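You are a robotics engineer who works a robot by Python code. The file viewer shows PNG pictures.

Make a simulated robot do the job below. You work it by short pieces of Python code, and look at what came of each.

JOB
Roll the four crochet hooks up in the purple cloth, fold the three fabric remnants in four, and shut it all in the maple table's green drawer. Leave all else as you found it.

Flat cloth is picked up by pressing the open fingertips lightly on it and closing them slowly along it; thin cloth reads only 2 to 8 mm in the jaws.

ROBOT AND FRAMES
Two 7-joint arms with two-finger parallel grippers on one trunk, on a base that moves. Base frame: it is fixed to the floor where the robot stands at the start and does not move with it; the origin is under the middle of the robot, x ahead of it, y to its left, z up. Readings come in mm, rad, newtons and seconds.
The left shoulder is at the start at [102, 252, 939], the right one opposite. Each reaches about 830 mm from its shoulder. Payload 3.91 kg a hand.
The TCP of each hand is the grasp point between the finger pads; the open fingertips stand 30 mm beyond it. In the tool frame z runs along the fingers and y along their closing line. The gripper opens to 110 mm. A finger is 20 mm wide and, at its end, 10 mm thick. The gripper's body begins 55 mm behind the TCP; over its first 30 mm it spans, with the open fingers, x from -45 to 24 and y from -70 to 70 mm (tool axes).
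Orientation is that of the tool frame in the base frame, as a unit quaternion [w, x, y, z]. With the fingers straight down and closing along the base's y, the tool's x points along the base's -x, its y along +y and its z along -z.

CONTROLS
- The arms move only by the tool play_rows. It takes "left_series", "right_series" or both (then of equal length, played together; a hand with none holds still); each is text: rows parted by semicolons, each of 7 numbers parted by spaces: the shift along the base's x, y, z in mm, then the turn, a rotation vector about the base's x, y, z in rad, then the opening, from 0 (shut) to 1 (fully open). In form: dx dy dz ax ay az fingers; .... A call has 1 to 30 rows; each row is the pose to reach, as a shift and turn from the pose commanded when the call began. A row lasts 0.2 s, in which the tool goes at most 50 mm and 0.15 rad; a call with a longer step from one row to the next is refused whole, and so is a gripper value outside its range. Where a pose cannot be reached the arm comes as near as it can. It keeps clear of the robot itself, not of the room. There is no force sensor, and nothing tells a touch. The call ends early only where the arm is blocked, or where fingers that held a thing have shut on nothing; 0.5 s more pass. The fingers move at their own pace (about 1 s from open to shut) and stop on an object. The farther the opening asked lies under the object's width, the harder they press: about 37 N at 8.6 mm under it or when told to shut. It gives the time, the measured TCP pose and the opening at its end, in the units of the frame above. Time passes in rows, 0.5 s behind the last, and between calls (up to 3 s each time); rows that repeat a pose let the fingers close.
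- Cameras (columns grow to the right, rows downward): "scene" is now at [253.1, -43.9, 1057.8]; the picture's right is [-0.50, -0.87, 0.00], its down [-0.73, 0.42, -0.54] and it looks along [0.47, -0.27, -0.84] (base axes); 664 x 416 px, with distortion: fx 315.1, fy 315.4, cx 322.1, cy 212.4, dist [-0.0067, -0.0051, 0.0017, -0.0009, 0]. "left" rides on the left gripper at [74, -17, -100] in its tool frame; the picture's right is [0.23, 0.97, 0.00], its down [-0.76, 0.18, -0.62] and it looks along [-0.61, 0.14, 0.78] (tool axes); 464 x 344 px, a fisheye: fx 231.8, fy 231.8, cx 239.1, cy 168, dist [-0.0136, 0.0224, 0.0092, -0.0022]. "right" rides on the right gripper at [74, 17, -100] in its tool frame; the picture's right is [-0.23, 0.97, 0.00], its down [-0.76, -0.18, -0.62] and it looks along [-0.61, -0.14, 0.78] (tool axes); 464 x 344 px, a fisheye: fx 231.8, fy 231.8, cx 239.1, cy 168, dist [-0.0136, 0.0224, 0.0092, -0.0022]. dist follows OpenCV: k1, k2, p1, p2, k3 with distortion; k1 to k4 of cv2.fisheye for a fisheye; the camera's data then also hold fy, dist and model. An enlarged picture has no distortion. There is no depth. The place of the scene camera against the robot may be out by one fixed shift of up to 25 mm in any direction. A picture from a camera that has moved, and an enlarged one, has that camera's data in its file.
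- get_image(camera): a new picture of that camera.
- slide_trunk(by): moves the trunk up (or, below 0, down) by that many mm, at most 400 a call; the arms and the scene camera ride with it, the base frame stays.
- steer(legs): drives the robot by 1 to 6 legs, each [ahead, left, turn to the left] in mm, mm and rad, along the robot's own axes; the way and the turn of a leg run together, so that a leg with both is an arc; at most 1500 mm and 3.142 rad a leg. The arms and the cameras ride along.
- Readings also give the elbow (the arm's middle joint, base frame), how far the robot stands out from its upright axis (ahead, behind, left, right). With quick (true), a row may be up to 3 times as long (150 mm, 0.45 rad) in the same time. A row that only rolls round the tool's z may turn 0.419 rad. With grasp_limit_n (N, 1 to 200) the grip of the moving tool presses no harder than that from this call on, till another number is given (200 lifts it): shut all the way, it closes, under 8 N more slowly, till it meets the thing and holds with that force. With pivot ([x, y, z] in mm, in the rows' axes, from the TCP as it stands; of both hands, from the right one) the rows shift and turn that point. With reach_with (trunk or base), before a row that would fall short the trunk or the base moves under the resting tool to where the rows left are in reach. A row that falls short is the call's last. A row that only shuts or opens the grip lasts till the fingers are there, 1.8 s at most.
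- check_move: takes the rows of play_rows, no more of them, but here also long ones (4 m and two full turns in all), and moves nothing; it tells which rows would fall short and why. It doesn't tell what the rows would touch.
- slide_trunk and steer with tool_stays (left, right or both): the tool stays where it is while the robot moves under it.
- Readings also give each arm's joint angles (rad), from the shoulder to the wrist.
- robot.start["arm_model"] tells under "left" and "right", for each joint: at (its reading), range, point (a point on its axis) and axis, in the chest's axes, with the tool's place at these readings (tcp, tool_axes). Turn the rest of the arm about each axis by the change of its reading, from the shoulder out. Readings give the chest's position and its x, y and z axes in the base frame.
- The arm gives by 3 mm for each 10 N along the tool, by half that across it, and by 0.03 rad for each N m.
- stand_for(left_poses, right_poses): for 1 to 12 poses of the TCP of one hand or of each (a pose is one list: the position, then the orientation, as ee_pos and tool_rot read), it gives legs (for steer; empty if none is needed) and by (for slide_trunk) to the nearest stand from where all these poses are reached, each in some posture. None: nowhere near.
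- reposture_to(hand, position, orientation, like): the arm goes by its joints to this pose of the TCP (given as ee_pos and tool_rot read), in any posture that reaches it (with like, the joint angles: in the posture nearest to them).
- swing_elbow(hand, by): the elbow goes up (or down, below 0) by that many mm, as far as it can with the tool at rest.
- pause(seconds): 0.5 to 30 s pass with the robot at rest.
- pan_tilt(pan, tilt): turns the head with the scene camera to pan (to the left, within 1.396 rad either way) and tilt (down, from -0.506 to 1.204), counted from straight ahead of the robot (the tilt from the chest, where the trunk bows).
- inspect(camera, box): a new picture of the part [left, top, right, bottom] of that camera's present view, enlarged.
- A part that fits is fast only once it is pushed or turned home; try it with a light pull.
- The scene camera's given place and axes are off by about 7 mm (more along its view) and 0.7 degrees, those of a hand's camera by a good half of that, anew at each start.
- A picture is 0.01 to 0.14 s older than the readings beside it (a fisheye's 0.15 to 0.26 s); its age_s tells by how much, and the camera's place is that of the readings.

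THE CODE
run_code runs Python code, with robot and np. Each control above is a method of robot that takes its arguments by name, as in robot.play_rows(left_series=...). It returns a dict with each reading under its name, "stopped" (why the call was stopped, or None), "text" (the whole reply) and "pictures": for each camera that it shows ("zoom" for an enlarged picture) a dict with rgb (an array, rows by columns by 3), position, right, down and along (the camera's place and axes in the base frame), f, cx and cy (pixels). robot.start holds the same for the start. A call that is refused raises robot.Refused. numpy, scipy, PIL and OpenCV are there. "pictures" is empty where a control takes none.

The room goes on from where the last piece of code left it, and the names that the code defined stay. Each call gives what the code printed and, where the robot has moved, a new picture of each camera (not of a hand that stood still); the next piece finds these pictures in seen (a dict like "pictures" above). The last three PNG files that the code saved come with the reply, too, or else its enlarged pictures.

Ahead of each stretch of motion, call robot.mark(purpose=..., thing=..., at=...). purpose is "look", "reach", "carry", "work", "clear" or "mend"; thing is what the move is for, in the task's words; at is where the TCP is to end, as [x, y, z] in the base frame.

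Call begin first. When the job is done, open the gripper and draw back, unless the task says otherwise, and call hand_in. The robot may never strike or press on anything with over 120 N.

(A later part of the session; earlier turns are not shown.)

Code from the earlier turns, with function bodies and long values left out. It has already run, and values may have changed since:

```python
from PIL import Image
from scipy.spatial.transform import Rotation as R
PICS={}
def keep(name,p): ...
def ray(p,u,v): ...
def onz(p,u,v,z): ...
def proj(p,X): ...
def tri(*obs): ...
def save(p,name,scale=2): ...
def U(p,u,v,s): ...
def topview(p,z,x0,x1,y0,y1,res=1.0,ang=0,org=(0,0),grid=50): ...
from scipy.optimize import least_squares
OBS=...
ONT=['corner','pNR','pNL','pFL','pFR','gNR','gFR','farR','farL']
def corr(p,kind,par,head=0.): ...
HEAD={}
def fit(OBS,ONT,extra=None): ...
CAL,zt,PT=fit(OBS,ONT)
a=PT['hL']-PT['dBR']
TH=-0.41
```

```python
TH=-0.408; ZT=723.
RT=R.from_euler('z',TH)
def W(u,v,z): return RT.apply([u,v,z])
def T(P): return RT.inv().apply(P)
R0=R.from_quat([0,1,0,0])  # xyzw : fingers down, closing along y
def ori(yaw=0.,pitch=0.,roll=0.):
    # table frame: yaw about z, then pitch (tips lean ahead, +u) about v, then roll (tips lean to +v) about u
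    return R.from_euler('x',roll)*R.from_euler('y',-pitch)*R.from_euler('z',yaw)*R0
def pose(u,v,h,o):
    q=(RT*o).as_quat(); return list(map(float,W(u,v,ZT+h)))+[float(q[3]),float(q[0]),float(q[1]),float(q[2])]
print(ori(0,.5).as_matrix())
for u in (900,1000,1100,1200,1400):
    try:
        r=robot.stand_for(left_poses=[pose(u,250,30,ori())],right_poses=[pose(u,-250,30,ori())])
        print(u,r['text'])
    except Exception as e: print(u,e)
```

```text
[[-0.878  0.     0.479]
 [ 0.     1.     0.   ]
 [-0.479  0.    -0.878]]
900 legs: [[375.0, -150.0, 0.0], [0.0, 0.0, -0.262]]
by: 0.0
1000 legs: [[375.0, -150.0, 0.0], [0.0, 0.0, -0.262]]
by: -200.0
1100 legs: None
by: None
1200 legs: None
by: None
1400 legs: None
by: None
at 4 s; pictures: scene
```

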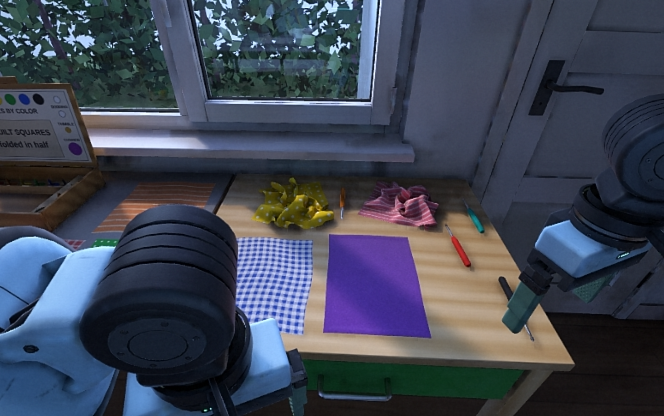

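```python
AM=robot.start['arm_model']
def rodr(a,t):
    K=np.array([[0,-a[2],a[1]],[a[2],0,-a[0]],[-a[1],a[0],0]]);return np.eye(3)+np.sin(t)*K+(1-np.cos(t))*K@K
_M={}
for h in AM:
    m=AM[h]; ax=np.array(m['axis']);ax/=np.linalg.norm(ax,axis=1)[:,None]
    _M[h]=dict(at=np.array(m['at']),rng=np.array(m['range']),pt=np.array(m['point']),ax=ax,tcp=np.array(m['tcp']),ta=R.from_matrix(np.array(m['tool_axes']).T).as_matrix())
def fk(h,q,full=False):
    m=_M[h];Rm=np.eye(3);t=np.zeros(3);pts=[];axs=[]
    for i in range(7):
        pts.append(Rm@m['pt'][i]+t);axs.append(Rm@m['ax'][i])
        Ri=rodr(m['ax'][i],q[i]-m['at'][i])
        t=t+Rm@(m['pt'][i]-Ri@m['pt'][i]);Rm=Rm@Ri
    p=Rm@m['tcp']+t;O=Rm@m['ta']
    return (p,O,np.array(pts),np.array(axs)) if full else (p,O)
ST=r=robot.pause(seconds=0.5) if False else None
def chest(rd): return np.array(rd['chest position']),np.array(rd['chest axes']).T
rd=robot.start
for h in ('left','right'):
    cp,cR=chest(rd);p,O,pts,axs=fk(h,rd[h+'_joint angles'],True);print(cp+cR@p,rd[h+'_ee_pos']);print((cp+pts@cR.T).round());print((cR@O).round(2))
    print(np.linalg.norm(np.diff(pts,axis=0),axis=1))
def ik(h,p,O,q0,cp,cR,it=60,qref=None):
    m=_M[h];q=np.array(q0,float);pt=cR.T@(p-cp);Ot=cR.T@O
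    for k in range(it):
        pp,OO,pts,axs=fk(h,q,True)
        e=np.r_[(pt-pp)/300,R.from_matrix(Ot@OO.T).as_rotvec()]
        if np.linalg.norm(e)<5e-4: break
        J=np.vstack([np.cross(axs,pp-pts).T/300,axs.T])
        w=np.ones(7)
        for _ in range(2):
            Jw=J*w
            dq=w*(Jw.T@np.linalg.solve(Jw@Jw.T+1e-3*np.eye(6),e))
            bad=((q+dq<m['rng'][:,0]+.03)&(dq<0))|((q+dq>m['rng'][:,1]-.03)&(dq>0))
            if not bad.any(): break
            w[bad]=0.05
        s=min(1,.4/max(1e-9,abs(dq).max()))
        q=np.clip(q+s*dq,m['rng'][:,0]+.03,m['rng'][:,1]-.03)
    return q,np.linalg.norm(e[:3])*300,np.linalg.norm(e[3:])
# chest as function of trunk offset (from two readings)
def chest_at(bu,bv,dz,hd=0.):
    f=dz/180.; x=84.8+(49.7-84.8)*f; z=951.4+172*f; a=np.arcsin(.6301)+(np.arcsin(.4805)-np.arcsin(.6301))*f
    Rz=R.from_euler('z',hd)
    return np.array([bu,bv,0])+Rz.apply([x,0,z]),(Rz*R.from_euler('y',a)).as_matrix()
qL=np.array(rd['left_joint angles']);qR=np.array(rd['right_joint angles'])
for dz in (0,90,180):
  for pit in (0,.3,.6):
    out=[]
    for v in (-100,0,100,250):
        cp,cR=chest_at(0,0,dz);q=qL;best=None
        for u in range(400,950,10):
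            q,e1,e2=ik('left',np.array([u,v,ZT+30.]),ori(0,pit).as_matrix(),q,cp,cR)
            if e1<1 and e2<.01: best=u
            elif best and u>best+30: break
        out.append(best)
    print(dz,pit,out)
```

```text
[368.707  -6.575 745.48 ] [368.8, -6.6, 745.5]
[[101. 182. 939.]
 [101. 252. 939.]
 [198. 273. 927.]
 [431. 293. 900.]
 [430. 191. 910.]
 [368.  -7. 935.]
 [368.  -7. 880.]]
[[-1. -0.  0.]
 [-0.  1.  0.]
 [-0.  0. -1.]]
[ 70.     99.901 234.786 102.772 208.87   54.944]
[ 352.724 -385.922  779.221] [353.2, -386.2, 779.1]
[[ 101. -182.  939.]
 [ 101. -252.  939.]
 [  97. -348.  964.]
 [ 115. -575. 1023.]
 [ 205. -528. 1009.]
 [ 352. -384.  969.]
 [ 352. -385.  914.]]
[[-1.   -0.    0.01]
 [-0.    1.   -0.01]
 [-0.01 -0.01 -1.  ]]
[ 70.     99.863 234.909 102.773 208.939  54.932]
0 0 [630, 690, 720, 740]
0 0.3 [680, 740, 780, 800]
0 0.6 [730, 790, 830, 850]
90 0 [600, 670, 700, 720]
90 0.3 [660, 720, 750, 770]
90 0.6 [710, 770, 800, 820]
180 0 [570, 630, 660, 680]
180 0.3 [620, 680, 720, 740]
180 0.6 [660, 730, 760, 780]
at 4 s; pictures: none, as the robot has not moved
```

```python
robot.mark(purpose='look',thing='room beside the maple table',at=[353,-386,959])
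r=robot.pan_tilt(pan=-1.15,tilt=0.75)
```

```text
at 6 s; pictures: scene
```

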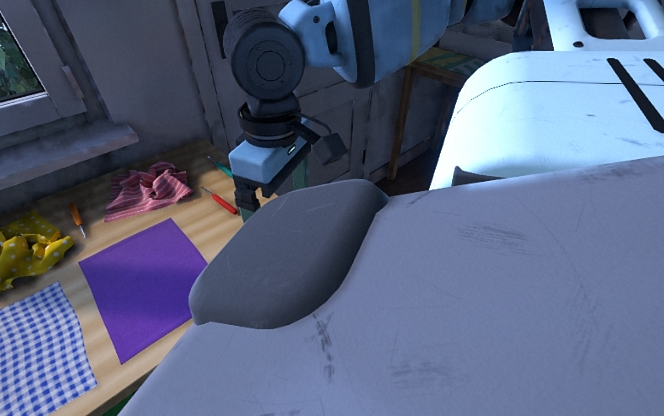

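```python
RD={}
def upd(r):
    global RD
    RD=r; return r
upd(r)
def base_T():
    x,y,h=RD['robot x, y, heading']; p=T([x,y,0]); return p[0],p[1],h-TH
def leg_to(u,v,hd=0.):
    x,y,h=RD['robot x, y, heading']; D=R.from_euler('z',-h).apply(W(u,v,0)-[x,y,0])[:2]; t=TH+hd-h
    if abs(t)<1e-3: return [float(D[0]),float(D[1]),0.]
    V=np.array([[np.sin(t)/t,-(1-np.cos(t))/t],[(1-np.cos(t))/t,np.sin(t)/t]])
    a=np.linalg.solve(V,D); return [float(a[0]),float(a[1]),float(t)]
def hp(h):
    p=T(RD[h+'_ee_pos']);p[2]-=ZT;q=RD[h+'_tool_rot'];return p,RT.inv()*R.from_quat([q[1],q[2],q[3],q[0]])
def status():
    print('t',RD['time_s'],'stopped',RD['stopped'],'base',np.round(base_T(),3),'chest',RD['chest position'],'out',RD['stands out'])
    for h in('left','right'):
        p,o=hp(h);e=(o*R0.inv()).as_euler('zyx');print(h,p.round(1),'yaw,pitch,roll',(e*[1,-1,1]).round(3),'w',RD[h+'_grip_width'],'q',RD[h+'_joint angles'],'elb',(T(RD[h+'_elbow'])).round())
print(r.keys())
leg=leg_to(272,-20);print(leg)
robot.mark(purpose='reach',thing='crochet hooks on the maple table',at=list(map(float,W(625,-406,959))))
upd(robot.steer(legs=[leg]));status()
upd(robot.pan_tilt(pan=0.0,tilt=0.95))
```

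```text
dict_keys(['stopped', 'text', 'time_s', 'left_ee_pos', 'left_tool_rot', 'left_grip_width', 'left_joint angles', 'left_elbow', 'right_ee_pos', 'right_tool_rot', 'right_grip_width', 'right_joint angles', 'right_elbow', 'trunk travel left (down, up)', 'robot x, y, heading', 'stands out', 'chest position', 'chest axes', 'head pan, tilt', 'pictures'])
[262.99401901102385, -75.7023757003293, -0.41]
t 7.9 stopped None base [265.481 -18.372   0.004] chest [284.2, -143.4, 1123.5] out [450.0, 300.0, 360.0, 650.0]
left [635.5 -23.8 202.6] yaw,pitch,roll [0.007 0.004 0.003] w 110.0 q [1.778, 0.192, -1.292, 2.004, 1.388, -1.89, 1.744] elb [ 654.  271. 1025.]
right [ 621.7 -403.5  235.8] yaw,pitch,roll [ 0.009  0.006 -0.007] w 110.0 q [0.37, 1.888, 0.098, 2.307, 1.772, -1.332, 0.747] elb [ 381. -586. 1216.]
at 10 s; pictures: scene, right, left
```

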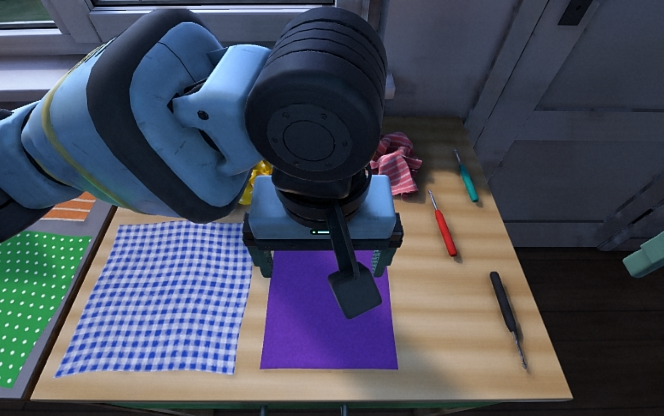

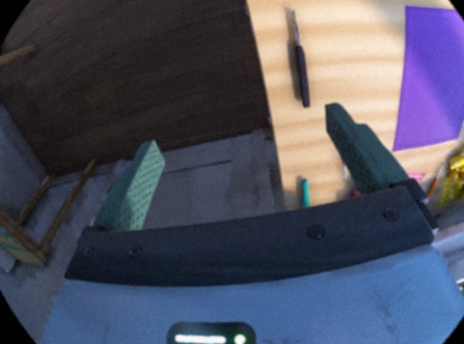

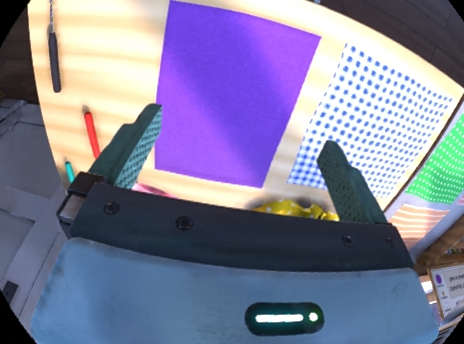

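```python
keep('s3',seen['scene']);keep('r3',seen['right']);keep('l3',seen['left'])
HEAD['s3']=RD['robot x, y, heading'][2]
save(PICS['s3'],'a.png',2);save(PICS['r3'],'b.png',3);save(PICS['l3'],'c.png',3)
```

```text
at 10 s; pictures: a.png, b.png, c.png
```

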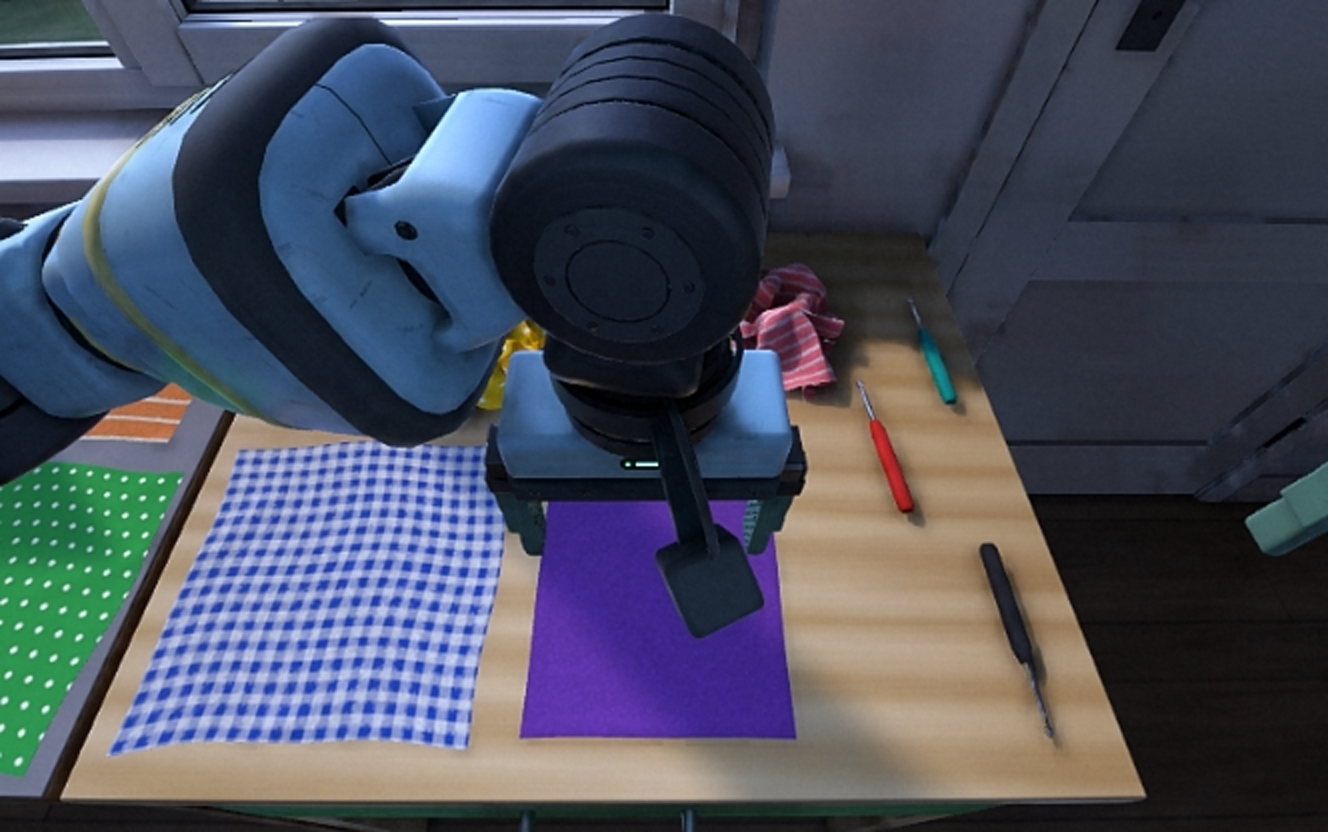

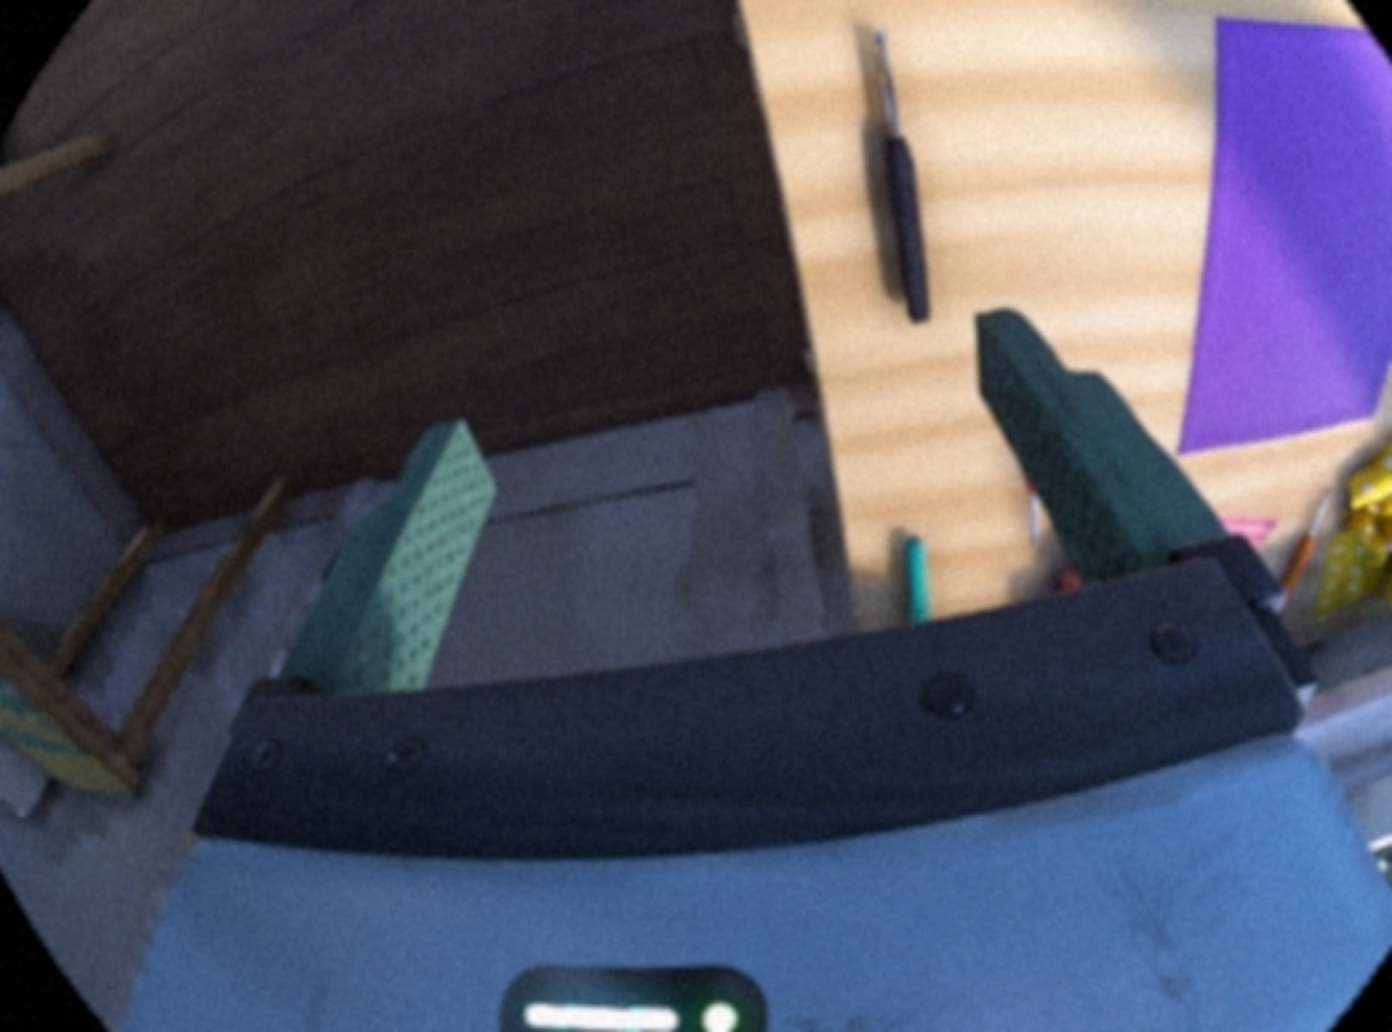

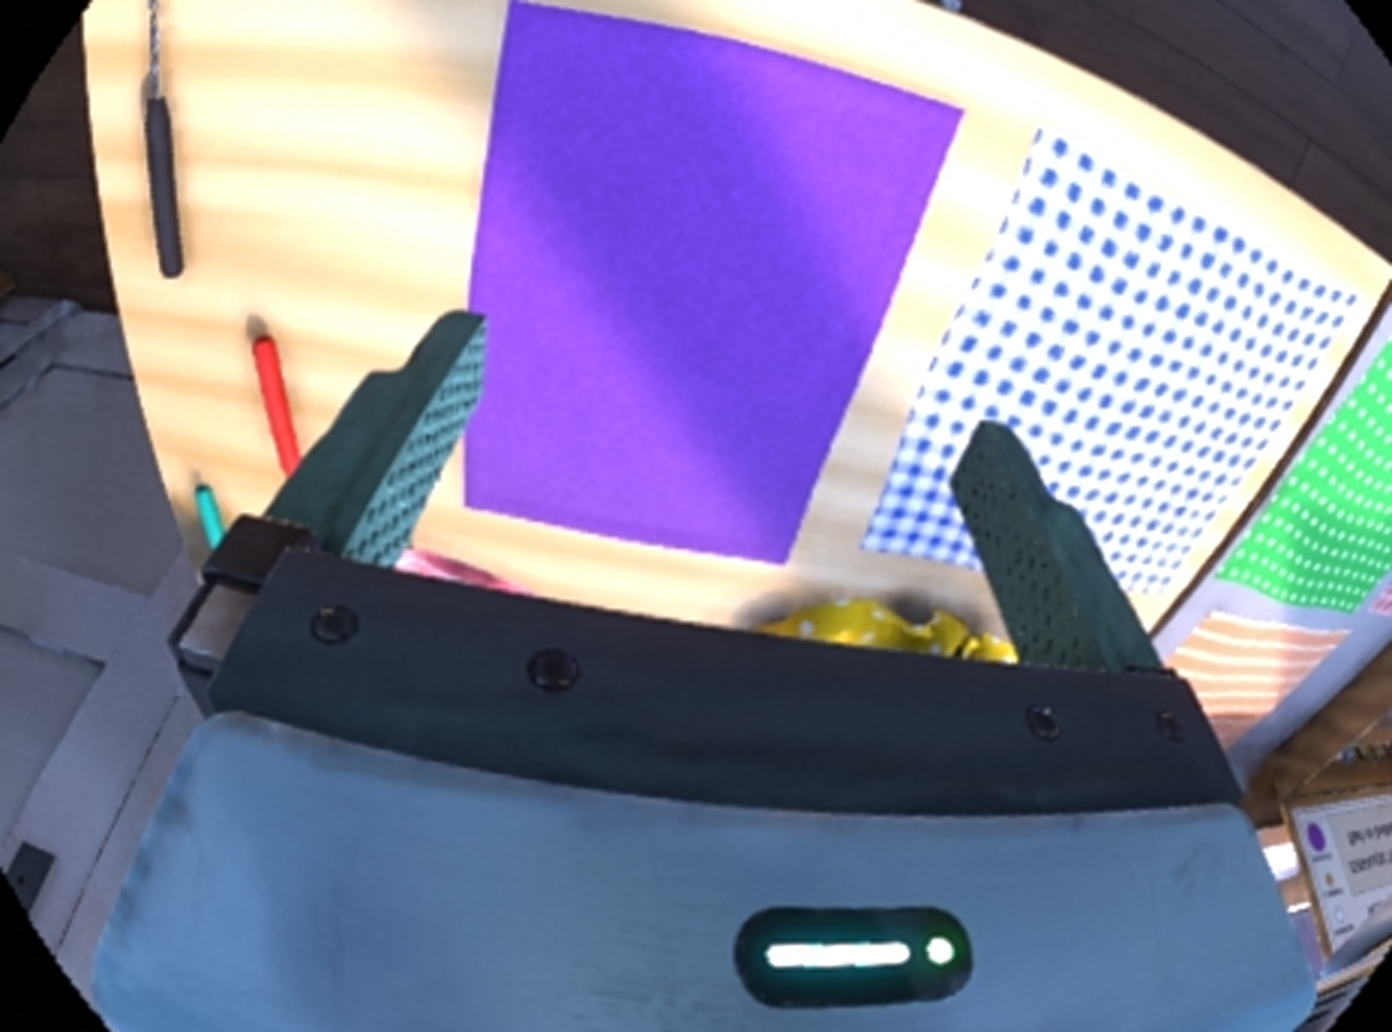

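```python
def zoom(name,box,cam='scene'):
    p=robot.inspect(camera=cam,box=[int(b) for b in box])['pictures']['zoom'];p['kind']=cam[0];HEAD[name]=RD['robot x, y, heading'][2];keep(name,p);return p
zoom('z3a',[420,265,600,380]);zoom('z3b',[360,140,560,265]);zoom('z3c',[30,215,430,416])
```

```text
at 10 s; pictures: 023_zoom.png, 024_zoom.png, 025_zoom.png
```

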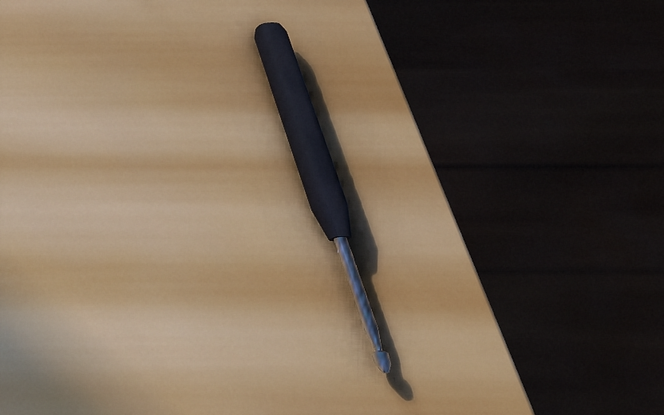

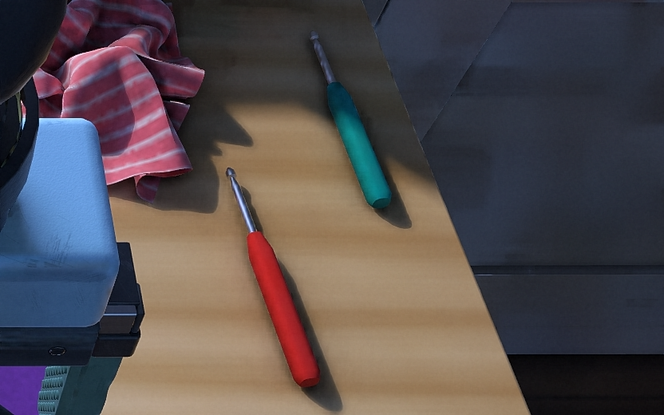

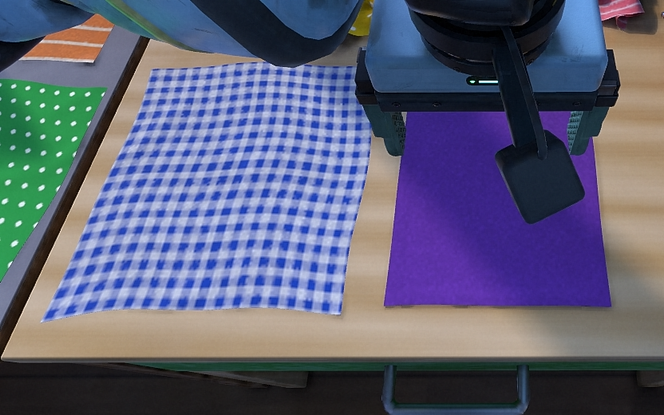

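```python
def add(n,*o): OBS.setdefault(n,[]).extend(o)
add('corner',('s3',1144,796,2));add('cornerL',('s3',61,798,2),('l2',849,640,3),('z3c',1,358,1))
add('farR',('s3',921,234,2))
add('pNR',('s3',796,738,2),('r3',1217,16,3),('l3',510,2,3),('z3c',611,306,1))
add('pNL',('s3',521,737,2),('l3',965,110,3),('z3c',384,305,1))
add('pFR',('r3',1179,454,3),('l3',465,505,3))
add('pFL',('r3',1374,414,3),('l3',787,565,3))
add('gNR',('s3',468,749,2),('l3',1037,125,3),('z3c',341,316,1))
add('gFR',('l3',862,548,3))
add('blacktip',('s3',1052,737,2),('r3',879,31,3),('z3a',386,373,1))
OBS['blackend']=[('s3',987,546,2),('r3',920,319,3),('l3',172,274,3),('z3a',268,27,1),('r2',501,531,3)]
add('blackneck',('z3a',340,237,1),('r3',895,137,3),('l3',156,99,3),('r2',499,405,3))
OBS['redend']=[('z3b',309,383,1),('l3',263,339,3),('r2',587,581,3),('z2_1',492,375,1)]
add('redtip',('z3b',229,168,1),('z2_1',429,261,1),('z1_1',333,174,1))
add('tealend',('z3b',381,203,1),('z2_1',531,283,1),('l3',203,487,3),('r3',913,539,3))
add('tealtip',('z3b',313,32,1),('z2_1',477,192,1),('z1_1',378,109,1))
add('orangetip',('z2_1',142,247,1),('z1_0',444,222,1),('r3',1327,494,3))
add('orangeend',('z2_1',145,162,1),('z1_0',444,127,1))
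add('orangeneck',('z2_1',143,213,1),('z1_0',444,186,1),('r3',1310,537,3))
for k in PICS:
    if k.startswith('z'): PICS[k]['kind']='s'
ONT=['corner','cornerL','pNR','pNL','pFL','pFR','gNR','gFR','farR','farL']
S0=robot.start
def toolpts(rd,h,pts):
    q=rd[h+'_tool_rot'];return np.array(rd[h+'_ee_pos'])+R.from_quat([q[1],q[2],q[3],q[0]]).apply(pts)
FP={'l':([[10,-55,30],[-10,-55,30],[10,55,30],[-10,55,30]],[(486,315),(485,392),(982,421),(948,484)]),
    'r':([[10,-55,30],[-10,-55,30],[10,55,30],[-10,55,30]],[(462,420),(495,487),(976,315),(978,390)])}
for k,h in(('l','left'),('r','right')):
    print(proj(PICS[k+'0'],toolpts(S0,h,FP[k][0]))*3+1)
CAL,zt,PT=fit(OBS,ONT)
for k,h in(('l','left'),('r','right')):
    print(proj(corr(PICS[k+'0'],k,CAL[k]),toolpts(S0,h,FP[k][0]))*3+1)
for n,P in PT.items(): print(n,T(P).round(1))
```

```text
[[476.562 313.38 ]
 [472.343 394.988]
 [970.632 416.234]
 [936.953 484.697]]
[[476.09  415.52 ]
 [508.981 483.318]
 [963.342 314.006]
 [967.464 394.277]]
rms 0.6014419536453228 zt 722.0943542256468 {'s': array([  2.561,   2.232,   7.085,   0.   ,  -0.001,   0.003,  -1.945,
        -4.613, -18.833]), 'l': array([-3.075,  1.658, -4.436,  0.   , -0.002,  0.   ]), 'r': array([ 2.568,  0.305,  6.517,  0.004, -0.005,  0.008])}
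[[498.527 310.88 ]
 [492.983 390.638]
 [977.165 412.041]
 [944.383 478.74 ]]
[[458.523 415.893]
 [494.    485.966]
 [963.88  304.396]
 [969.248 388.836]]
corner [ 525.1 -371.1  721.6]
pNR [ 563.  -133.6  722.1]
pNL [563.6  65.2 722.1]
pFL [840.2  63.9 722.1]
pFR [ 838.6 -135.2  722.2]
gNR [555.9 101.6 722.8]
gFR [815.2 104.5 722.1]
hL [489.3  65.2 635.7]
hR [490.5 -58.9 637.2]
hRb [521.  -57.9 643.7]
hLb [522.5  68.3 640.5]
foot [ 539.2 -333.8    8.5]
dBR [ 524.3 -295.2  577.5]
dTR [ 524.4 -295.5  695.1]
blacktip [ 561.4 -315.8  727.8]
blackend [ 710.7 -316.3  727.3]
redend [ 743.1 -256.2  727.3]
sillR [1088.2 -176.   833.4]
farR [1132.2 -369.1  721.9]
farL [1125.5  387.7  722.1]
cornerL [523.4 380.6 722. ]
blackneck [ 613.9 -316.5  727. ]
redtip [ 894.1 -244.1  724.9]
tealend [ 867.  -331.1  724.1]
tealtip [1016.3 -326.3  724.3]
orangetip [905.8  32.1 723.3]
orangeend [1051.6   28.9  727.5]
orangeneck [957.1  31.1 724.7]
at 10 s; pictures: none, as the robot has not moved
```

```python
from scipy.interpolate import PchipInterpolator
ZT=722.
def extra(C,zt,X):
    out=[]
    for k,h in(('l','left'),('r','right')):
        out+=list(((proj(corr(PICS[k+'0'],k,C[k]),toolpts(S0,h,FP[k][0]))-(np.array(FP[k][1])-1)/3)/1.0).ravel())
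    return out
CAL2,zt2,PT2=fit(OBS,ONT,extra)
for n in('pFL','pNR','blackend','redend','tealend','orangeend'): print(n,T(PT2[n]).round(1),T(PT[n]).round(1))
CMD={}
def meas(h):
    p,o=hp(h);e=(o*R0.inv()).as_euler('zyx')*[1,-1,1]
    if h in CMD: e[0]+=2*np.pi*np.round((CMD[h][3]-e[0])/(2*np.pi))
    return np.r_[p,e,RD[h+'_grip_width']]
def sync(*hs):
    for h in hs or('left','right'):
        g=CMD[h][6] if h in CMD else None
        CMD[h]=meas(h)
        if g is not None: CMD[h][6]=g
sync()
NAMES=dict(u=0,v=1,h=2,yaw=3,pitch=4,roll=5,g=6)
def K(n=None,**kw): return (n,kw)
def keys(start,ks):
    S=[np.array(start,float)];N=[]
    for n,kw in ks:
        s=S[-1].copy()
        for k,x in kw.items():
            if k[0]=='d': s[NAMES[k[1:]]]+=x
            else: s[NAMES[k]]=x
        S.append(s);N.append(n)
    return np.array(S),N
def so(s): return ori(s[3],s[4],s[5])
def steps(X):
    O=[so(s) for s in X]
    return np.linalg.norm(np.diff(X[:,:3],axis=0),axis=1),np.array([(b*a.inv()).magnitude() for a,b in zip(O,O[1:])])
def interp(S,N):
    t=np.r_[0,np.cumsum(N)]
    f=PchipInterpolator(t,S) if len(S)>2 else (lambda x:S[0]+np.outer(x/t[-1],S[1]-S[0]))
    return f(np.arange(t[-1]+1)*1.)
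def plan(vm=38,wm=.115,start=None,**hk):
    st=start or CMD
    SS={h:keys(st[h],ks) for h,ks in hk.items()}
    m=max(len(N) for S,N in SS.values());N=np.zeros(m,int)
    for h in SS:
        S,n=SS[h]
        while len(n)<m: S=np.vstack([S,S[-1]]);n=n+[None]
        SS[h]=(S,n);d,a=steps(S)
        for i in range(m): N[i]=max(N[i],n[i] or max(1,np.ceil(d[i]/vm),np.ceil(a[i]/wm)))
    while True:
        X={h:interp(SS[h][0],N) for h in SS};bad=None
        for h in X:
            d,a=steps(X[h]);w=np.where((d>49.3)|(a>.148))[0]
            if len(w): bad=w[0]
        if bad is None: return X
        N[np.searchsorted(np.cumsum(N),bad,side='right')]+=1
def series(s0,X):
    o0=RT*so(s0);rows=[]
    for s in X:
        d=RT.apply(s[:3]-s0[:3]);rv=((RT*so(s))*o0.inv()).as_rotvec()
        rows.append('%.2f %.2f %.2f %.4f %.4f %.4f %.4f'%(*d,*rv,np.clip(s[6]/110,0,1)))
    return '; '.join(rows)
def check(X):
    n=len(next(iter(X.values())))-1
    idx=np.unique(np.round(np.linspace(1,n,min(n,30))).astype(int))
    r=robot.check_move(**{h+'_series':series(CMD[h],X[h][idx]) for h in X});print(n,'rows:',r['text'][:900])
def play(X,verbose=True,**kw):
    n=len(next(iter(X.values())))-1
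    parts=int(np.ceil(n/30));cut=np.round(np.linspace(0,n,parts+1)).astype(int)
    for a,b in zip(cut,cut[1:]):
        r=upd(robot.play_rows(**{h+'_series':series(CMD[h],X[h][a+1:b+1]) for h in X},**kw))
        for h in X: CMD[h]=X[h][b].copy()
        if r['stopped']:
            print('STOPPED',r['text']);sync(*X);return False
    if verbose:
        for h in X: print(h,'n',n,'cmd',CMD[h][:3].round(1),'err',(meas(h)-CMD[h])[:3].round(1),(meas(h)-CMD[h])[3:6].round(3),'w',RD[h+'_grip_width'],'q',np.round(RD[h+'_joint angles'],2))
    return True
def mark(p,thing,X,h=None):
    s=X[h or next(iter(X))][-1];robot.mark(purpose=p,thing=thing,at=[round(float(x),1) for x in W(s[0],s[1],ZT+s[2])])
def go(p,thing,vm=38,wm=.115,opts={},**hk):
    X=plan(vm,wm,**hk);mark(p,thing,X);return play(X,**opts)
def simq(X,h,q0=None,verbose=True,step=3):
    cp,cR=chest(RD);q=np.array(RD[h+'_joint angles'] if q0 is None else q0)
    for i,s in enumerate(X[h]):
        q,e1,e2=ik(h,W(s[0],s[1],ZT+s[2]),(RT*so(s)).as_matrix(),q,cp,cR)
        if verbose and(i%step==0 or i==len(X[h])-1 or e1>1 or e2>.01):
            el=T(cp+cR@fk(h,q,True)[2][3]);print(i,s[:6].round(2),q.round(2),'elb',el.round(),'BAD %.0f %.2f'%(e1,e2) if e1>1 or e2>.01 else '')
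    return q
H=np.pi/2
X=plan(right=[K(u=656,v=-316,h=32,yaw=0,pitch=0,roll=0),K(u=696,v=-47,h=34,yaw=-H)]);simq(X,'right');check(X)
X=plan(right=[K(u=798,v=-252,h=32,yaw=0,pitch=0,roll=0),K(u=723,v=-47,h=34,yaw=H)]);simq(X,'right');check(X)
X=plan(left=[K(u=969,v=30,h=32,yaw=0,pitch=.65,roll=0),K(u=777,v=-30,h=34,yaw=-H,pitch=0,roll=-.65)]);simq(X,'left');check(X)
```

```text
rms 0.6441259383414549 zt 719.1973851879277 {'s': array([  2.796,   1.818,   7.133,   0.   ,  -0.   ,   0.003,  -1.504,
        -4.443, -21.726]), 'l': array([-1.886,  0.053, -0.843,  0.   , -0.006, -0.001]), 'r': array([ 1.02 , -0.845,  8.945,  0.004, -0.003,  0.008])}
pFL [840.8  63.6 719.3] [840.2  63.9 722.1]
pNR [ 563.8 -134.   719.1] [ 563.  -133.6  722.1]
blackend [ 711.7 -317.1  723.9] [ 710.7 -316.3  727.3]
redend [ 744.1 -256.7  724.3] [ 743.1 -256.2  727.3]
tealend [ 868.1 -331.8  721. ] [ 867.  -331.1  724.1]
orangeend [1052.3   28.5  724.9] [1051.6   28.9  727.5]
0 [ 621.61 -403.48  237.1     0.01    0.01   -0.01] [ 0.37  1.89  0.1   2.31  1.77 -1.33  0.74] elb [ 382. -586. 1216.] 
3 [ 641.25 -359.53  102.74    0.01    0.     -0.  ] [-0.36  2.13  0.33  2.24  1.48 -0.88  1.04] elb [ 496. -547. 1213.] 
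6 [ 656. -316.   32.    0.    0.    0.] [-0.7   2.34  0.46  2.12  1.33 -0.74  1.28] elb [ 571. -500. 1177.] 
9 [ 665.8  -272.88   32.01   -0.05    0.      0.  ] [-0.76  2.45  0.56  2.1   1.35 -0.76  1.43] elb [ 598. -470. 1172.] 
12 [ 674.85 -229.95   32.06   -0.19    0.      0.  ] [-0.84  2.52  0.69  2.06  1.37 -0.83  1.63] elb [ 617. -447. 1156.] 
15 [ 682.77 -187.25   32.21   -0.41    0.      0.  ] [-1.02  2.53  0.94  2.01  1.34 -1.02  1.86] elb [ 625. -440. 1112.] 
17 [ 687.23 -158.93   32.39   -0.59    0.      0.  ] [-1.12  2.54  1.1   1.97  1.31 -1.13  2.05] elb [ 625. -437. 1085.] BAD 10 0.02
18 [ 689.17 -144.81   32.5    -0.69    0.      0.  ] [-1.12  2.54  1.12  1.96  1.31 -1.14  2.16] elb [ 625. -437. 1086.] BAD 25 0.05
19 [ 690.89 -130.73   32.64   -0.8     0.      0.  ] [-1.12  2.54  1.14  1.95  1.31 -1.14  2.28] elb [ 625. -437. 1086.] BAD 39 0.07
20 [ 692.39 -116.68   32.8    -0.91    0.      0.  ] [-1.12  2.54  1.15  1.94  1.31 -1.15  2.41] elb [ 625. -436. 1087.] BAD 53 0.10
21 [ 693.65 -102.67   32.98   -1.03    0.      0.  ] [-1.12  2.54  1.17  1.93  1.32 -1.16  2.55] elb [ 625. -436. 1087.] BAD 67 0.13
22 [694.66 -88.69  33.19  -1.16   0.     0.  ] [-1.12  2.54  1.18  1.93  1.32 -1.16  2.69] elb [ 625. -436. 1087.] BAD 80 0.15
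23 [695.39 -74.76  33.43  -1.29   0.     0.  ] [-1.12  2.54  1.19  1.92  1.32 -1.17  2.84] elb [ 625. -436. 1088.] BAD 94 0.18
24 [695.85 -60.86  33.7   -1.43   0.     0.  ] [-1.12  2.54  1.21  1.91  1.32 -1.18  2.97] elb [ 626. -436. 1088.] BAD 109 0.19
25 [696.   -47.    34.    -1.57   0.     0.  ] [-1.12  2.54  1.24  1.87  1.36 -1.19  2.97] elb [ 626. -436. 1089.] BAD 127 0.11
25 rows: right hand would fall short: row 18, 19, 20, 21, 22, 23, 24, 25 (row 18: joint 1, 2 at its end (1 is at the shoulder); short by 11.0 mm and 0.07 rad; another posture of the arm reaches the last pose; with reach_with the robot looks for a place from which the rows are in reach)
0 [ 621.61 -403.48  237.1     0.01    0.01   -0.01] [ 0.37  1.89  0.1   2.31  1.77 -1.33  0.74] elb [ 382. -586. 1216.] 
3 [ 704.04 -348.6   143.36    0.      0.     -0.  ] [-0.37  2.25  0.46  2.07  1.74 -0.93  0.88] elb [ 522. -521. 1235.] 
6 [ 770.62 -297.35   64.89    0.      0.     -0.  ] [-0.72  2.51  0.6   1.75  1.79 -0.8   0.89] elb [ 607. -453. 1187.] 
9 [ 798. -252.   32.    0.    0.    0.] [-1.01  2.53  0.95  1.59  1.62 -0.98  0.94] elb [ 623. -442. 1114.] 
12 [ 797.65 -211.13   32.01    0.06    0.      0.  ] [-1.12  2.54  1.14  1.58  1.51 -1.1   0.97] elb [ 625. -437. 1086.] BAD 11 0.02
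13 [ 797.18 -197.9    32.02    0.1     0.      0.  ] [-1.12  2.54  1.15  1.59  1.5  -1.11  0.95] elb [ 625. -436. 1087.] BAD 22 0.04
14 [ 796.39 -184.91   32.04    0.15    0.      0.  ] [-1.12  2.54  1.16  1.59  1.49 -1.11  0.93] elb [ 625. -436. 1087.] BAD 33 0.06
15 [ 795.22 -172.18   32.07    0.21    0.      0.  ] [-1.12  2.54  1.17  1.6   1.48 -1.12  0.89] elb [ 625. -436. 1087.] BAD 44 0.08
16 [ 793.59 -159.72   32.12    0.28    0.      0.  ] [-1.12  2.54  1.18  1.61  1.47 -1.13  0.85] elb [ 625. -436. 1088.] BAD 54 0.10
17 [ 791.42 -147.56   32.18    0.37    0.      0.  ] [-1.12  2.54  1.19  1.62  1.46 -1.13  0.79] elb [ 625. -436. 1088.] BAD 64 0.11
18 [ 788.62 -135.73   32.25    0.46    0.      0.  ] [-1.12  2.54  1.2   1.63  1.45 -1.14  0.73] elb [ 625. -436. 1088.] BAD 73 0.13
19 [ 785.14 -124.23   32.34    0.55    0.      0.  ] [-1.12  2.54  1.21  1.64  1.44 -1.14  0.66] elb [ 626. -436. 1088.] BAD 81 0.15
20 [ 780.88 -113.09   32.46    0.66    0.      0.  ] [-1.12  2.54  1.21  1.66  1.43 -1.14  0.59] elb [ 626. -436. 1088.] BAD 90 0.16
21 [ 775.78 -102.33   32.59    0.77    0.      0.  ] [-1.12  2.54  1.22  1.67  1.42 -1.15  0.51] elb [ 626. -436. 1088.] BAD 97 0.17
22 [769.75 -91.98  32.75   0.89   0.     0.  ] [-1.12  2.54  1.22  1.69  1.41 -1.15  0.42] elb [ 626. -436. 1089.] BAD 104 0.19
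23 [762.71 -82.05  32.94   1.02   0.     0.  ] [-1.12  2.54  1.22  1.72  1.4  -1.16  0.33] elb [ 626. -436. 1089.] BAD 110 0.20
24 [754.6  -72.57  33.16   1.15   0.     0.  ] [-1.12  2.54  1.23  1.74  1.39 -1.16  0.24] elb [ 626. -436. 1089.] BAD 116 0.21
25 [745.33 -63.55  33.4    1.29   0.     0.  ] [-1.12  2.54  1.23  1.77  1.38 -1.17  0.14] elb [ 626. -436. 1089.] BAD 121 0.22
26 [734.82 -55.02  33.68   1.43   0.     0.  ] [-1.12  2.54  1.23  1.8   1.36 -1.17  0.04] elb [ 626. -436. 1089.] BAD 125 0.23
27 [723.   -47.    34.     1.57   0.     0.  ] [-1.12  2.54  1.23  1.83  1.35 -1.18 -0.06] elb [ 626. -436. 1089.] BAD 129 0.24
27 rows: right hand would fall short: row 13, 14, 15, 16, 17, 18, 19, 20, 21, 22, 23, 24, 25, 26, 27 (row 13: joint 1, 2 at its end (1 is at the shoulder); short by 8.0 mm and 0.017 rad; another posture of the arm reaches the last pose; with reach_with the robot looks for a place from which the rows are in reach)
0 [635.56 -23.67 203.8    0.01   0.     0.  ] [ 1.78  0.19 -1.29  2.    1.39 -1.89  1.74] elb [ 654.  270. 1026.] 
3 [748.83  -4.56 148.34   0.01   0.23   0.  ] [ 1.77  0.27 -1.4   1.8   1.07 -1.69  1.46] elb [ 649.  296. 1020.] 
6 [849.91  11.69  96.2    0.01   0.43   0.  ] [ 1.73  0.26 -1.48  1.52  0.84 -1.42  1.28] elb [ 645.  293. 1007.] 
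9 [926.46  23.57  55.31   0.     0.57   0.  ] [ 1.7   0.19 -1.52  1.21  0.7  -1.16  1.19] elb [644. 268. 993.] 
12 [966.11  29.57  33.6    0.     0.64   0.  ] [ 1.67  0.11 -1.53  0.98  0.65 -0.99  1.13] elb [642. 242. 985.] 
15 [968.86  29.77  32.    -0.02   0.65  -0.01] [ 1.67  0.11 -1.54  0.96  0.66 -0.97  1.11] elb [642. 241. 985.] 
18 [966.75  28.29  32.02  -0.11   0.63  -0.04] [ 1.68  0.12 -1.54  0.97  0.69 -0.95  1.03] elb [643. 245. 987.] 
21 [959.77  24.99  32.1   -0.26   0.6   -0.11] [ 1.69  0.15 -1.55  1.01  0.76 -0.92  0.89] elb [643. 255. 989.] 
24 [945.    19.35  32.25  -0.47   0.54  -0.19] [ 1.7   0.19 -1.57  1.08  0.86 -0.9   0.69] elb [643. 269. 992.] 
27 [919.52  10.83  32.52  -0.73   0.45  -0.3 ] [ 1.71  0.25 -1.58  1.18  1.   -0.86  0.43] elb [642. 288. 995.] 
30 [880.41  -1.1   32.92  -1.02   0.32  -0.42] [ 1.7   0.32 -1.59  1.29  1.18 -0.83  0.1 ] elb [638. 309. 996.] 
33 [824.75 -16.97  33.5   -1.34   0.15  -0.56] [ 1.68  0.38 -1.59  1.41  1.4  -0.8  -0.32] elb [629. 330. 990.] 
35 [777.   -30.    34.    -1.57   0.    -0.65] [ 1.63  0.41 -1.56  1.49  1.55 -0.81 -0.64] elb [620. 341. 978.] 
35 rows: every row is in reach
at 10 s; pictures: scene
```

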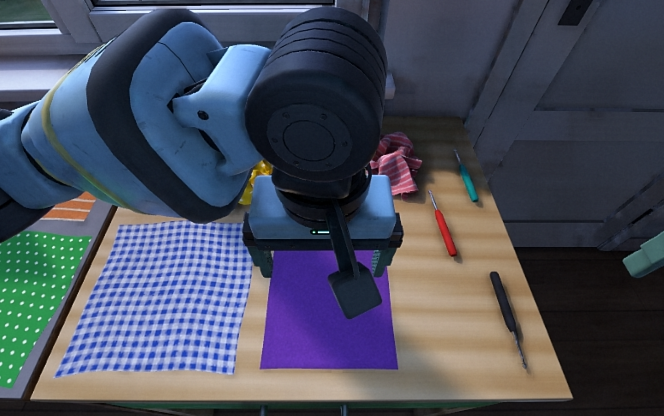

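```python
cp,cR=chest(RD)
def solve(h,s,q0):
    cp,cR=chest(RD)
    q,e1,e2=ik(h,W(s[0],s[1],ZT+s[2]),(RT*so(s)).as_matrix(),q0,cp,cR,it=150);return q,round(e1,1),round(e2,3),T(cp+cR@fk(h,q,True)[2][3]).round()
pre=np.array([650,-316,110,0,0,0,40.])
for q0 in ([1.8,.2,-1.3,2,1.4,-1.8,1.7],[1.4,.6,-1,2.2,1.4,-1.5,1.3],[1.,1,-.6,2.2,1.5,-1.3,1.],[.6,1.3,-.3,2.2,1.5,-1.3,1.]):
    print(solve('right',pre,q0))
q=solve('right',pre,[1.2,.8,-.8,2.2,1.4,-1.4,1.2])[0];print(q)
X=plan(start={'right':pre},right=[K(u=656,v=-316,h=32,yaw=0,pitch=0,roll=0),K(u=696,v=-47,h=34,yaw=-H),K(u=798,v=-252,h=32,yaw=0),K(u=723,v=-47,h=34,yaw=H),K(u=922,v=-330,h=32,yaw=0),K(u=750,v=-47,h=34,yaw=H)]);simq(X,'right',q0=q,step=6)
```

```text
(array([ 1.54 ,  1.185, -1.289,  2.253,  1.285, -1.526,  1.05 ]), np.float64(0.0), np.float64(0.0), array([ 473., -568., 1044.]))
(array([ 1.315,  1.146, -1.028,  2.253,  1.244, -1.625,  1.019]), np.float64(0.0), np.float64(0.0), array([ 465., -563., 1015.]))
(array([ 1.145,  1.09 , -0.822,  2.253,  1.201, -1.718,  0.985]), np.float64(0.0), np.float64(0.0), array([ 458., -555.,  988.]))
(array([ 1.006,  1.014, -0.644,  2.253,  1.15 , -1.82 ,  0.942]), np.float64(0.0), np.float64(0.0), array([ 451., -543.,  958.]))
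[ 1.219  1.118 -0.913  2.253  1.222 -1.675  1.002]
0 [ 650. -316.  110.    0.    0.    0.] [ 1.22  1.12 -0.91  2.25  1.22 -1.67  1.  ] elb [ 461. -559. 1000.] 
6 [ 662.3  -291.18   32.18   -0.14    0.      0.  ] [ 1.12  0.98 -1.    2.11  1.02 -1.59  1.13] elb [ 470. -532.  955.] 
12 [ 675.33 -156.41   33.19   -0.93    0.      0.  ] [ 1.13  0.54 -0.99  2.    0.84 -1.84  2.06] elb [ 525. -419.  881.] 
18 [692.45 -50.02  33.98  -1.55   0.     0.  ] [ 1.12  0.18 -0.97  1.77  0.65 -1.95  2.66] elb [ 544. -305.  855.] 
24 [ 730.61 -100.15   33.48   -1.28    0.      0.  ] [ 1.2   0.31 -0.96  1.73  0.76 -1.87  2.31] elb [ 558. -347.  876.] 
30 [ 782.98 -216.04   32.35   -0.5     0.      0.  ] [ 1.32  0.58 -1.01  1.64  0.97 -1.69  1.35] elb [ 562. -430.  926.] 
36 [ 794.36 -242.04   32.1     0.23    0.      0.  ] [ 1.4   0.65 -1.1   1.6   1.05 -1.6   0.59] elb [ 566. -449.  949.] 
42 [ 756.76 -139.27   33.1     1.05    0.      0.  ] [ 1.47  0.49 -1.27  1.68  1.05 -1.61  0.05] elb [ 594. -402.  947.] 
48 [723.96 -49.61  33.97   1.56   0.     0.  ] [ 1.52  0.3  -1.39  1.66  1.05 -1.62 -0.25] elb [ 617. -339.  947.] 
54 [ 769.15 -112.64   33.54    1.21    0.      0.  ] [ 1.51  0.41 -1.3   1.59  1.06 -1.6  -0.1 ] elb [ 608. -376.  951.] 
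60 [ 875.85 -264.36   32.46    0.36    0.      0.  ] [ 1.53  0.51 -1.12  1.18  1.08 -1.54  0.21] elb [ 604. -408.  969.] 
66 [ 921.99 -329.93   32.      0.      0.      0.  ] [ 1.61  0.44 -1.07  0.8   1.07 -1.48  0.28] elb [ 622. -388.  987.] 
72 [ 919.55 -323.67   32.04    0.04    0.      0.  ] [ 1.6   0.45 -1.07  0.83  1.07 -1.48  0.27] elb [ 621. -389.  985.] 
78 [ 906.43 -298.62   32.22    0.17    0.      0.  ] [ 1.58  0.47 -1.09  0.96  1.08 -1.5   0.23] elb [ 615. -395.  979.] 
84 [ 873.52 -242.56   32.62    0.49    0.      0.  ] [ 1.54  0.48 -1.14  1.19  1.08 -1.54  0.13] elb [ 608. -399.  968.] 
90 [ 811.73 -143.25   33.32    1.04    0.      0.  ] [ 1.52  0.42 -1.25  1.44  1.07 -1.58 -0.09] elb [ 611. -378.  957.] 
94 [750.   -47.    34.     1.57   0.     0.  ] [ 1.54  0.26 -1.37  1.55  1.06 -1.6  -0.34] elb [ 623. -328.  952.]
at 10 s; pictures: none, as the robot has not moved
```

```python
def repost(h,s,like,purpose,thing):
    P=pose(s[0],s[1],s[2],so(s));robot.mark(purpose=purpose,thing=thing,at=P[:3])
    r=upd(robot.reposture_to(hand=h,position=P[:3],orientation=P[3:],like=[float(x) for x in like]))
    g=CMD[h][6];CMD[h]=np.array(s,float);sync(h);CMD[h][6]=g;status()
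repost('right',[656,-316,125,0,0,0,110],[1.55,1.18,-1.3,2.25,1.29,-1.52,1.05],'reach','black crochet hook')
```

```text
t 12.8 stopped None base [265.836 -18.436   0.004] chest [284.4, -143.1, 1122.6] out [450.0, 300.0, 360.0, 620.0]
left [635.6 -23.7 203.9] yaw,pitch,roll [0.007 0.004 0.003] w 110.0 q [1.78, 0.192, -1.29, 2.004, 1.389, -1.892, 1.744] elb [ 655.  270. 1025.]
right [ 656.8 -316.   124.6] yaw,pitch,roll [-0.003 -0.     0.002] w 110.0 q [1.543, 1.175, -1.23, 2.244, 1.321, -1.571, 1.042] elb [ 475. -566. 1044.]
at 13 s; pictures: scene, right
```

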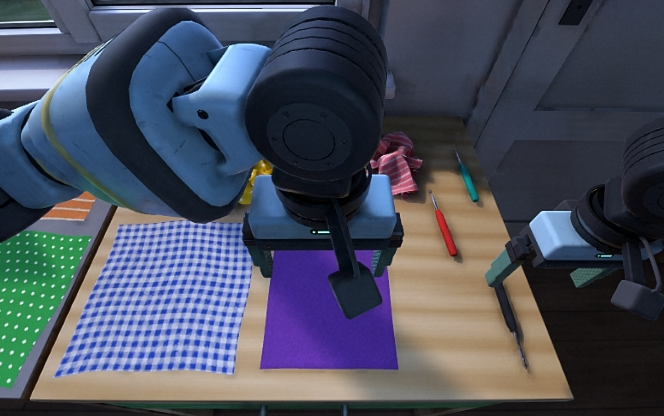

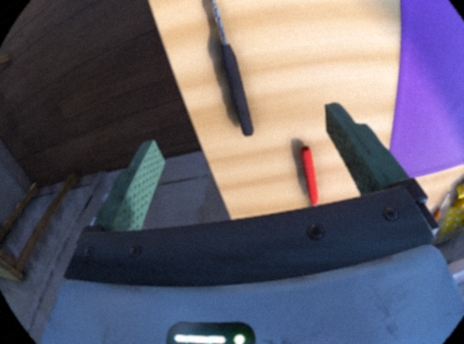

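```python
CAL=CAL2
def cal(p,kind=None,head=None):
    kind=kind or p.get('kind') or 's'
    return corr(p,kind,CAL[kind],RD['robot x, y, heading'][2] if head is None else head)
def cur(cam): 
    p=robot.get_image(camera=cam)['pictures'][cam]; return cal(p,cam[0])
def at(p,u,v,h=0,s=1):
    P=T(onz(p,(u+.5)/s-.5,(v+.5)/s-.5,ZT+h));P[2]-=ZT;return P.round(1)
def pj(p,pts):
    pts=np.atleast_2d(np.array(pts,float));return proj(p,RT.apply(pts+[0,0,ZT]))
def tri2(*o):
    X,e=tri(*o);P=T(X);P[2]-=ZT;return P.round(1),np.round(e,1)
def top(p,u0,u1,v0,v1,h=0,res=.5,grid=50):
    return topview(p,ZT+h,u0,u1,v0,v1,res,ang=TH,grid=grid)
def show(im,name='a.png'): Image.fromarray(im).save(name)
keep('r4',seen['right'])
pr=cal(seen['right'],'r')
print(at(pr,248,134,5),at(pr,226,45,5),at(pr,306,147,5))
show(np.hstack([top(pr,540,900,-400,-100,5),top(cal(PICS['s3']),540,900,-400,-100,5)]))
```

```text
[ 709.7 -318.5    5. ] [ 613.9 -316.5    5. ] [ 741.  -258.1    5. ]
at 13 s; pictures: a.png
```

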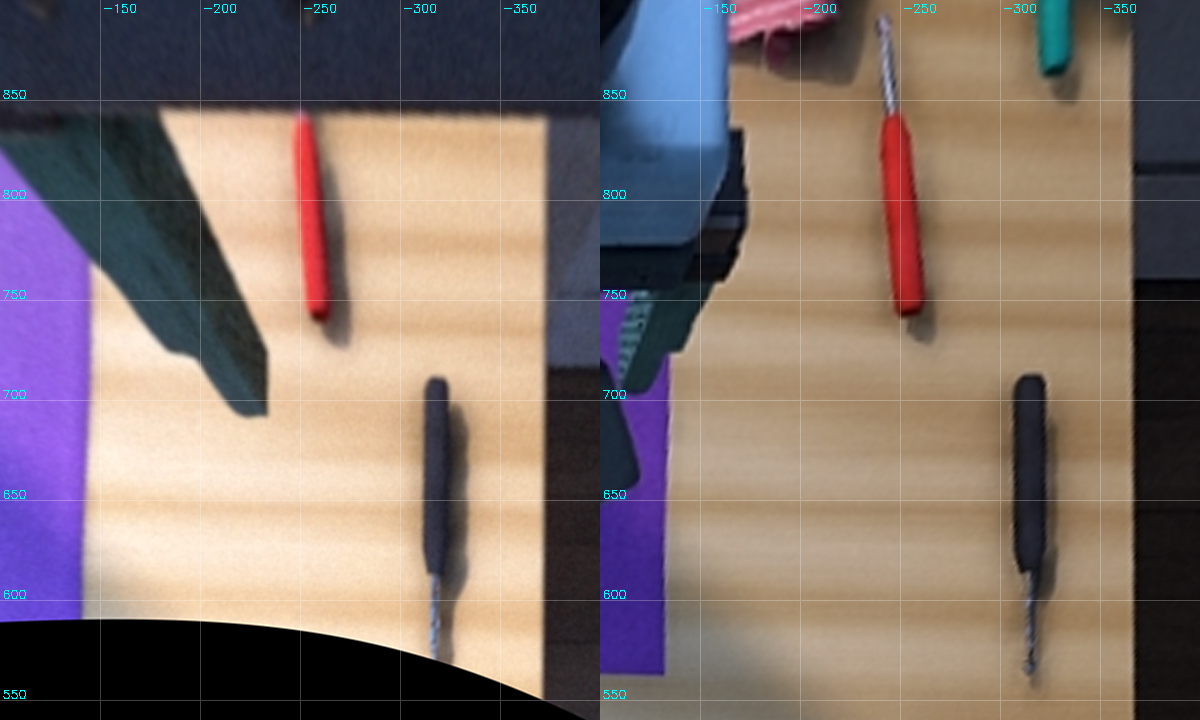

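```python
X=plan(right=[K(8,h=42,g=40,v=-317,yaw=0,pitch=0,roll=0),K(4,h=27)],left=[K(8,u=880,v=25,h=135,yaw=0,pitch=.52,roll=0,g=45),K(4,u=935,v=30,h=95,pitch=.65,g=38)])
mark('reach','black and orange crochet hooks',X,'right');play(X);status()
```

```text
right n 12 cmd [ 656.8 -317.    27. ] err [-0.4 -0.1  1.2] [ 0.003  0.002 -0.002] w 38.8 q [ 1.37  1.12 -1.33  2.12  1.11 -1.39  1.  ]
left n 12 cmd [935.  30.  95.] err [-0.4 -0.4  0.4] [-0.008  0.003 -0.005] w 39.0 q [ 1.8   0.24 -1.6   1.3   0.71 -1.15  1.26]
t 15.7 stopped None base [265.836 -18.436   0.004] chest [284.2, -142.9, 1123.0] out [690.0, 300.0, 370.0, 610.0]
left [934.6  29.6  95.4] yaw,pitch,roll [-0.008  0.653 -0.005] w 39.0 q [1.801, 0.237, -1.602, 1.302, 0.712, -1.15, 1.265] elb [ 652.  284. 1024.]
right [ 656.4 -317.1   28.2] yaw,pitch,roll [ 0.003  0.002 -0.002] w 38.8 q [1.37, 1.117, -1.328, 2.117, 1.107, -1.393, 1.005] elb [ 474. -557. 1008.]
at 16 s; pictures: scene, right, left
```

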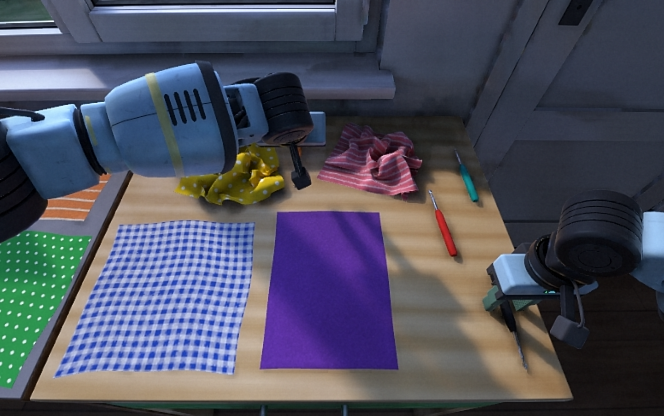

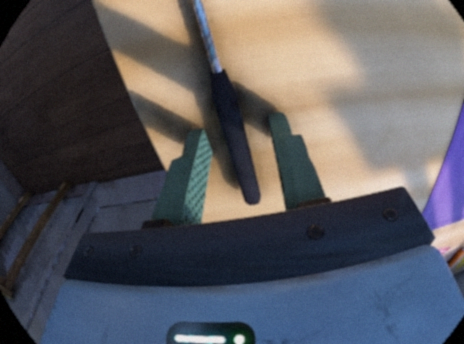

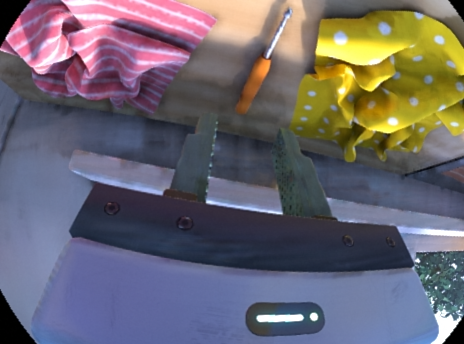

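```python
keep('l5',seen['left']);keep('s5',seen['scene']);keep('r5',seen['right']);HEAD['s5']=HEAD['s3']
zoom('z5a',[450,270,560,340]);zoom('z5b',[150,80,330,200],'right');zoom('z5c',[300,110,440,205])
pl=cal(seen['left'],'l');print(at(pl,241,112,4),at(pl,263,59,4),at(pl,289,9,4))
```

```text
[1048.    34.9    4. ] [953.   35.3   4. ] [900.   38.1   4. ]
at 16 s; pictures: 034_zoom.png, 035_zoom.png, 036_zoom.png
```

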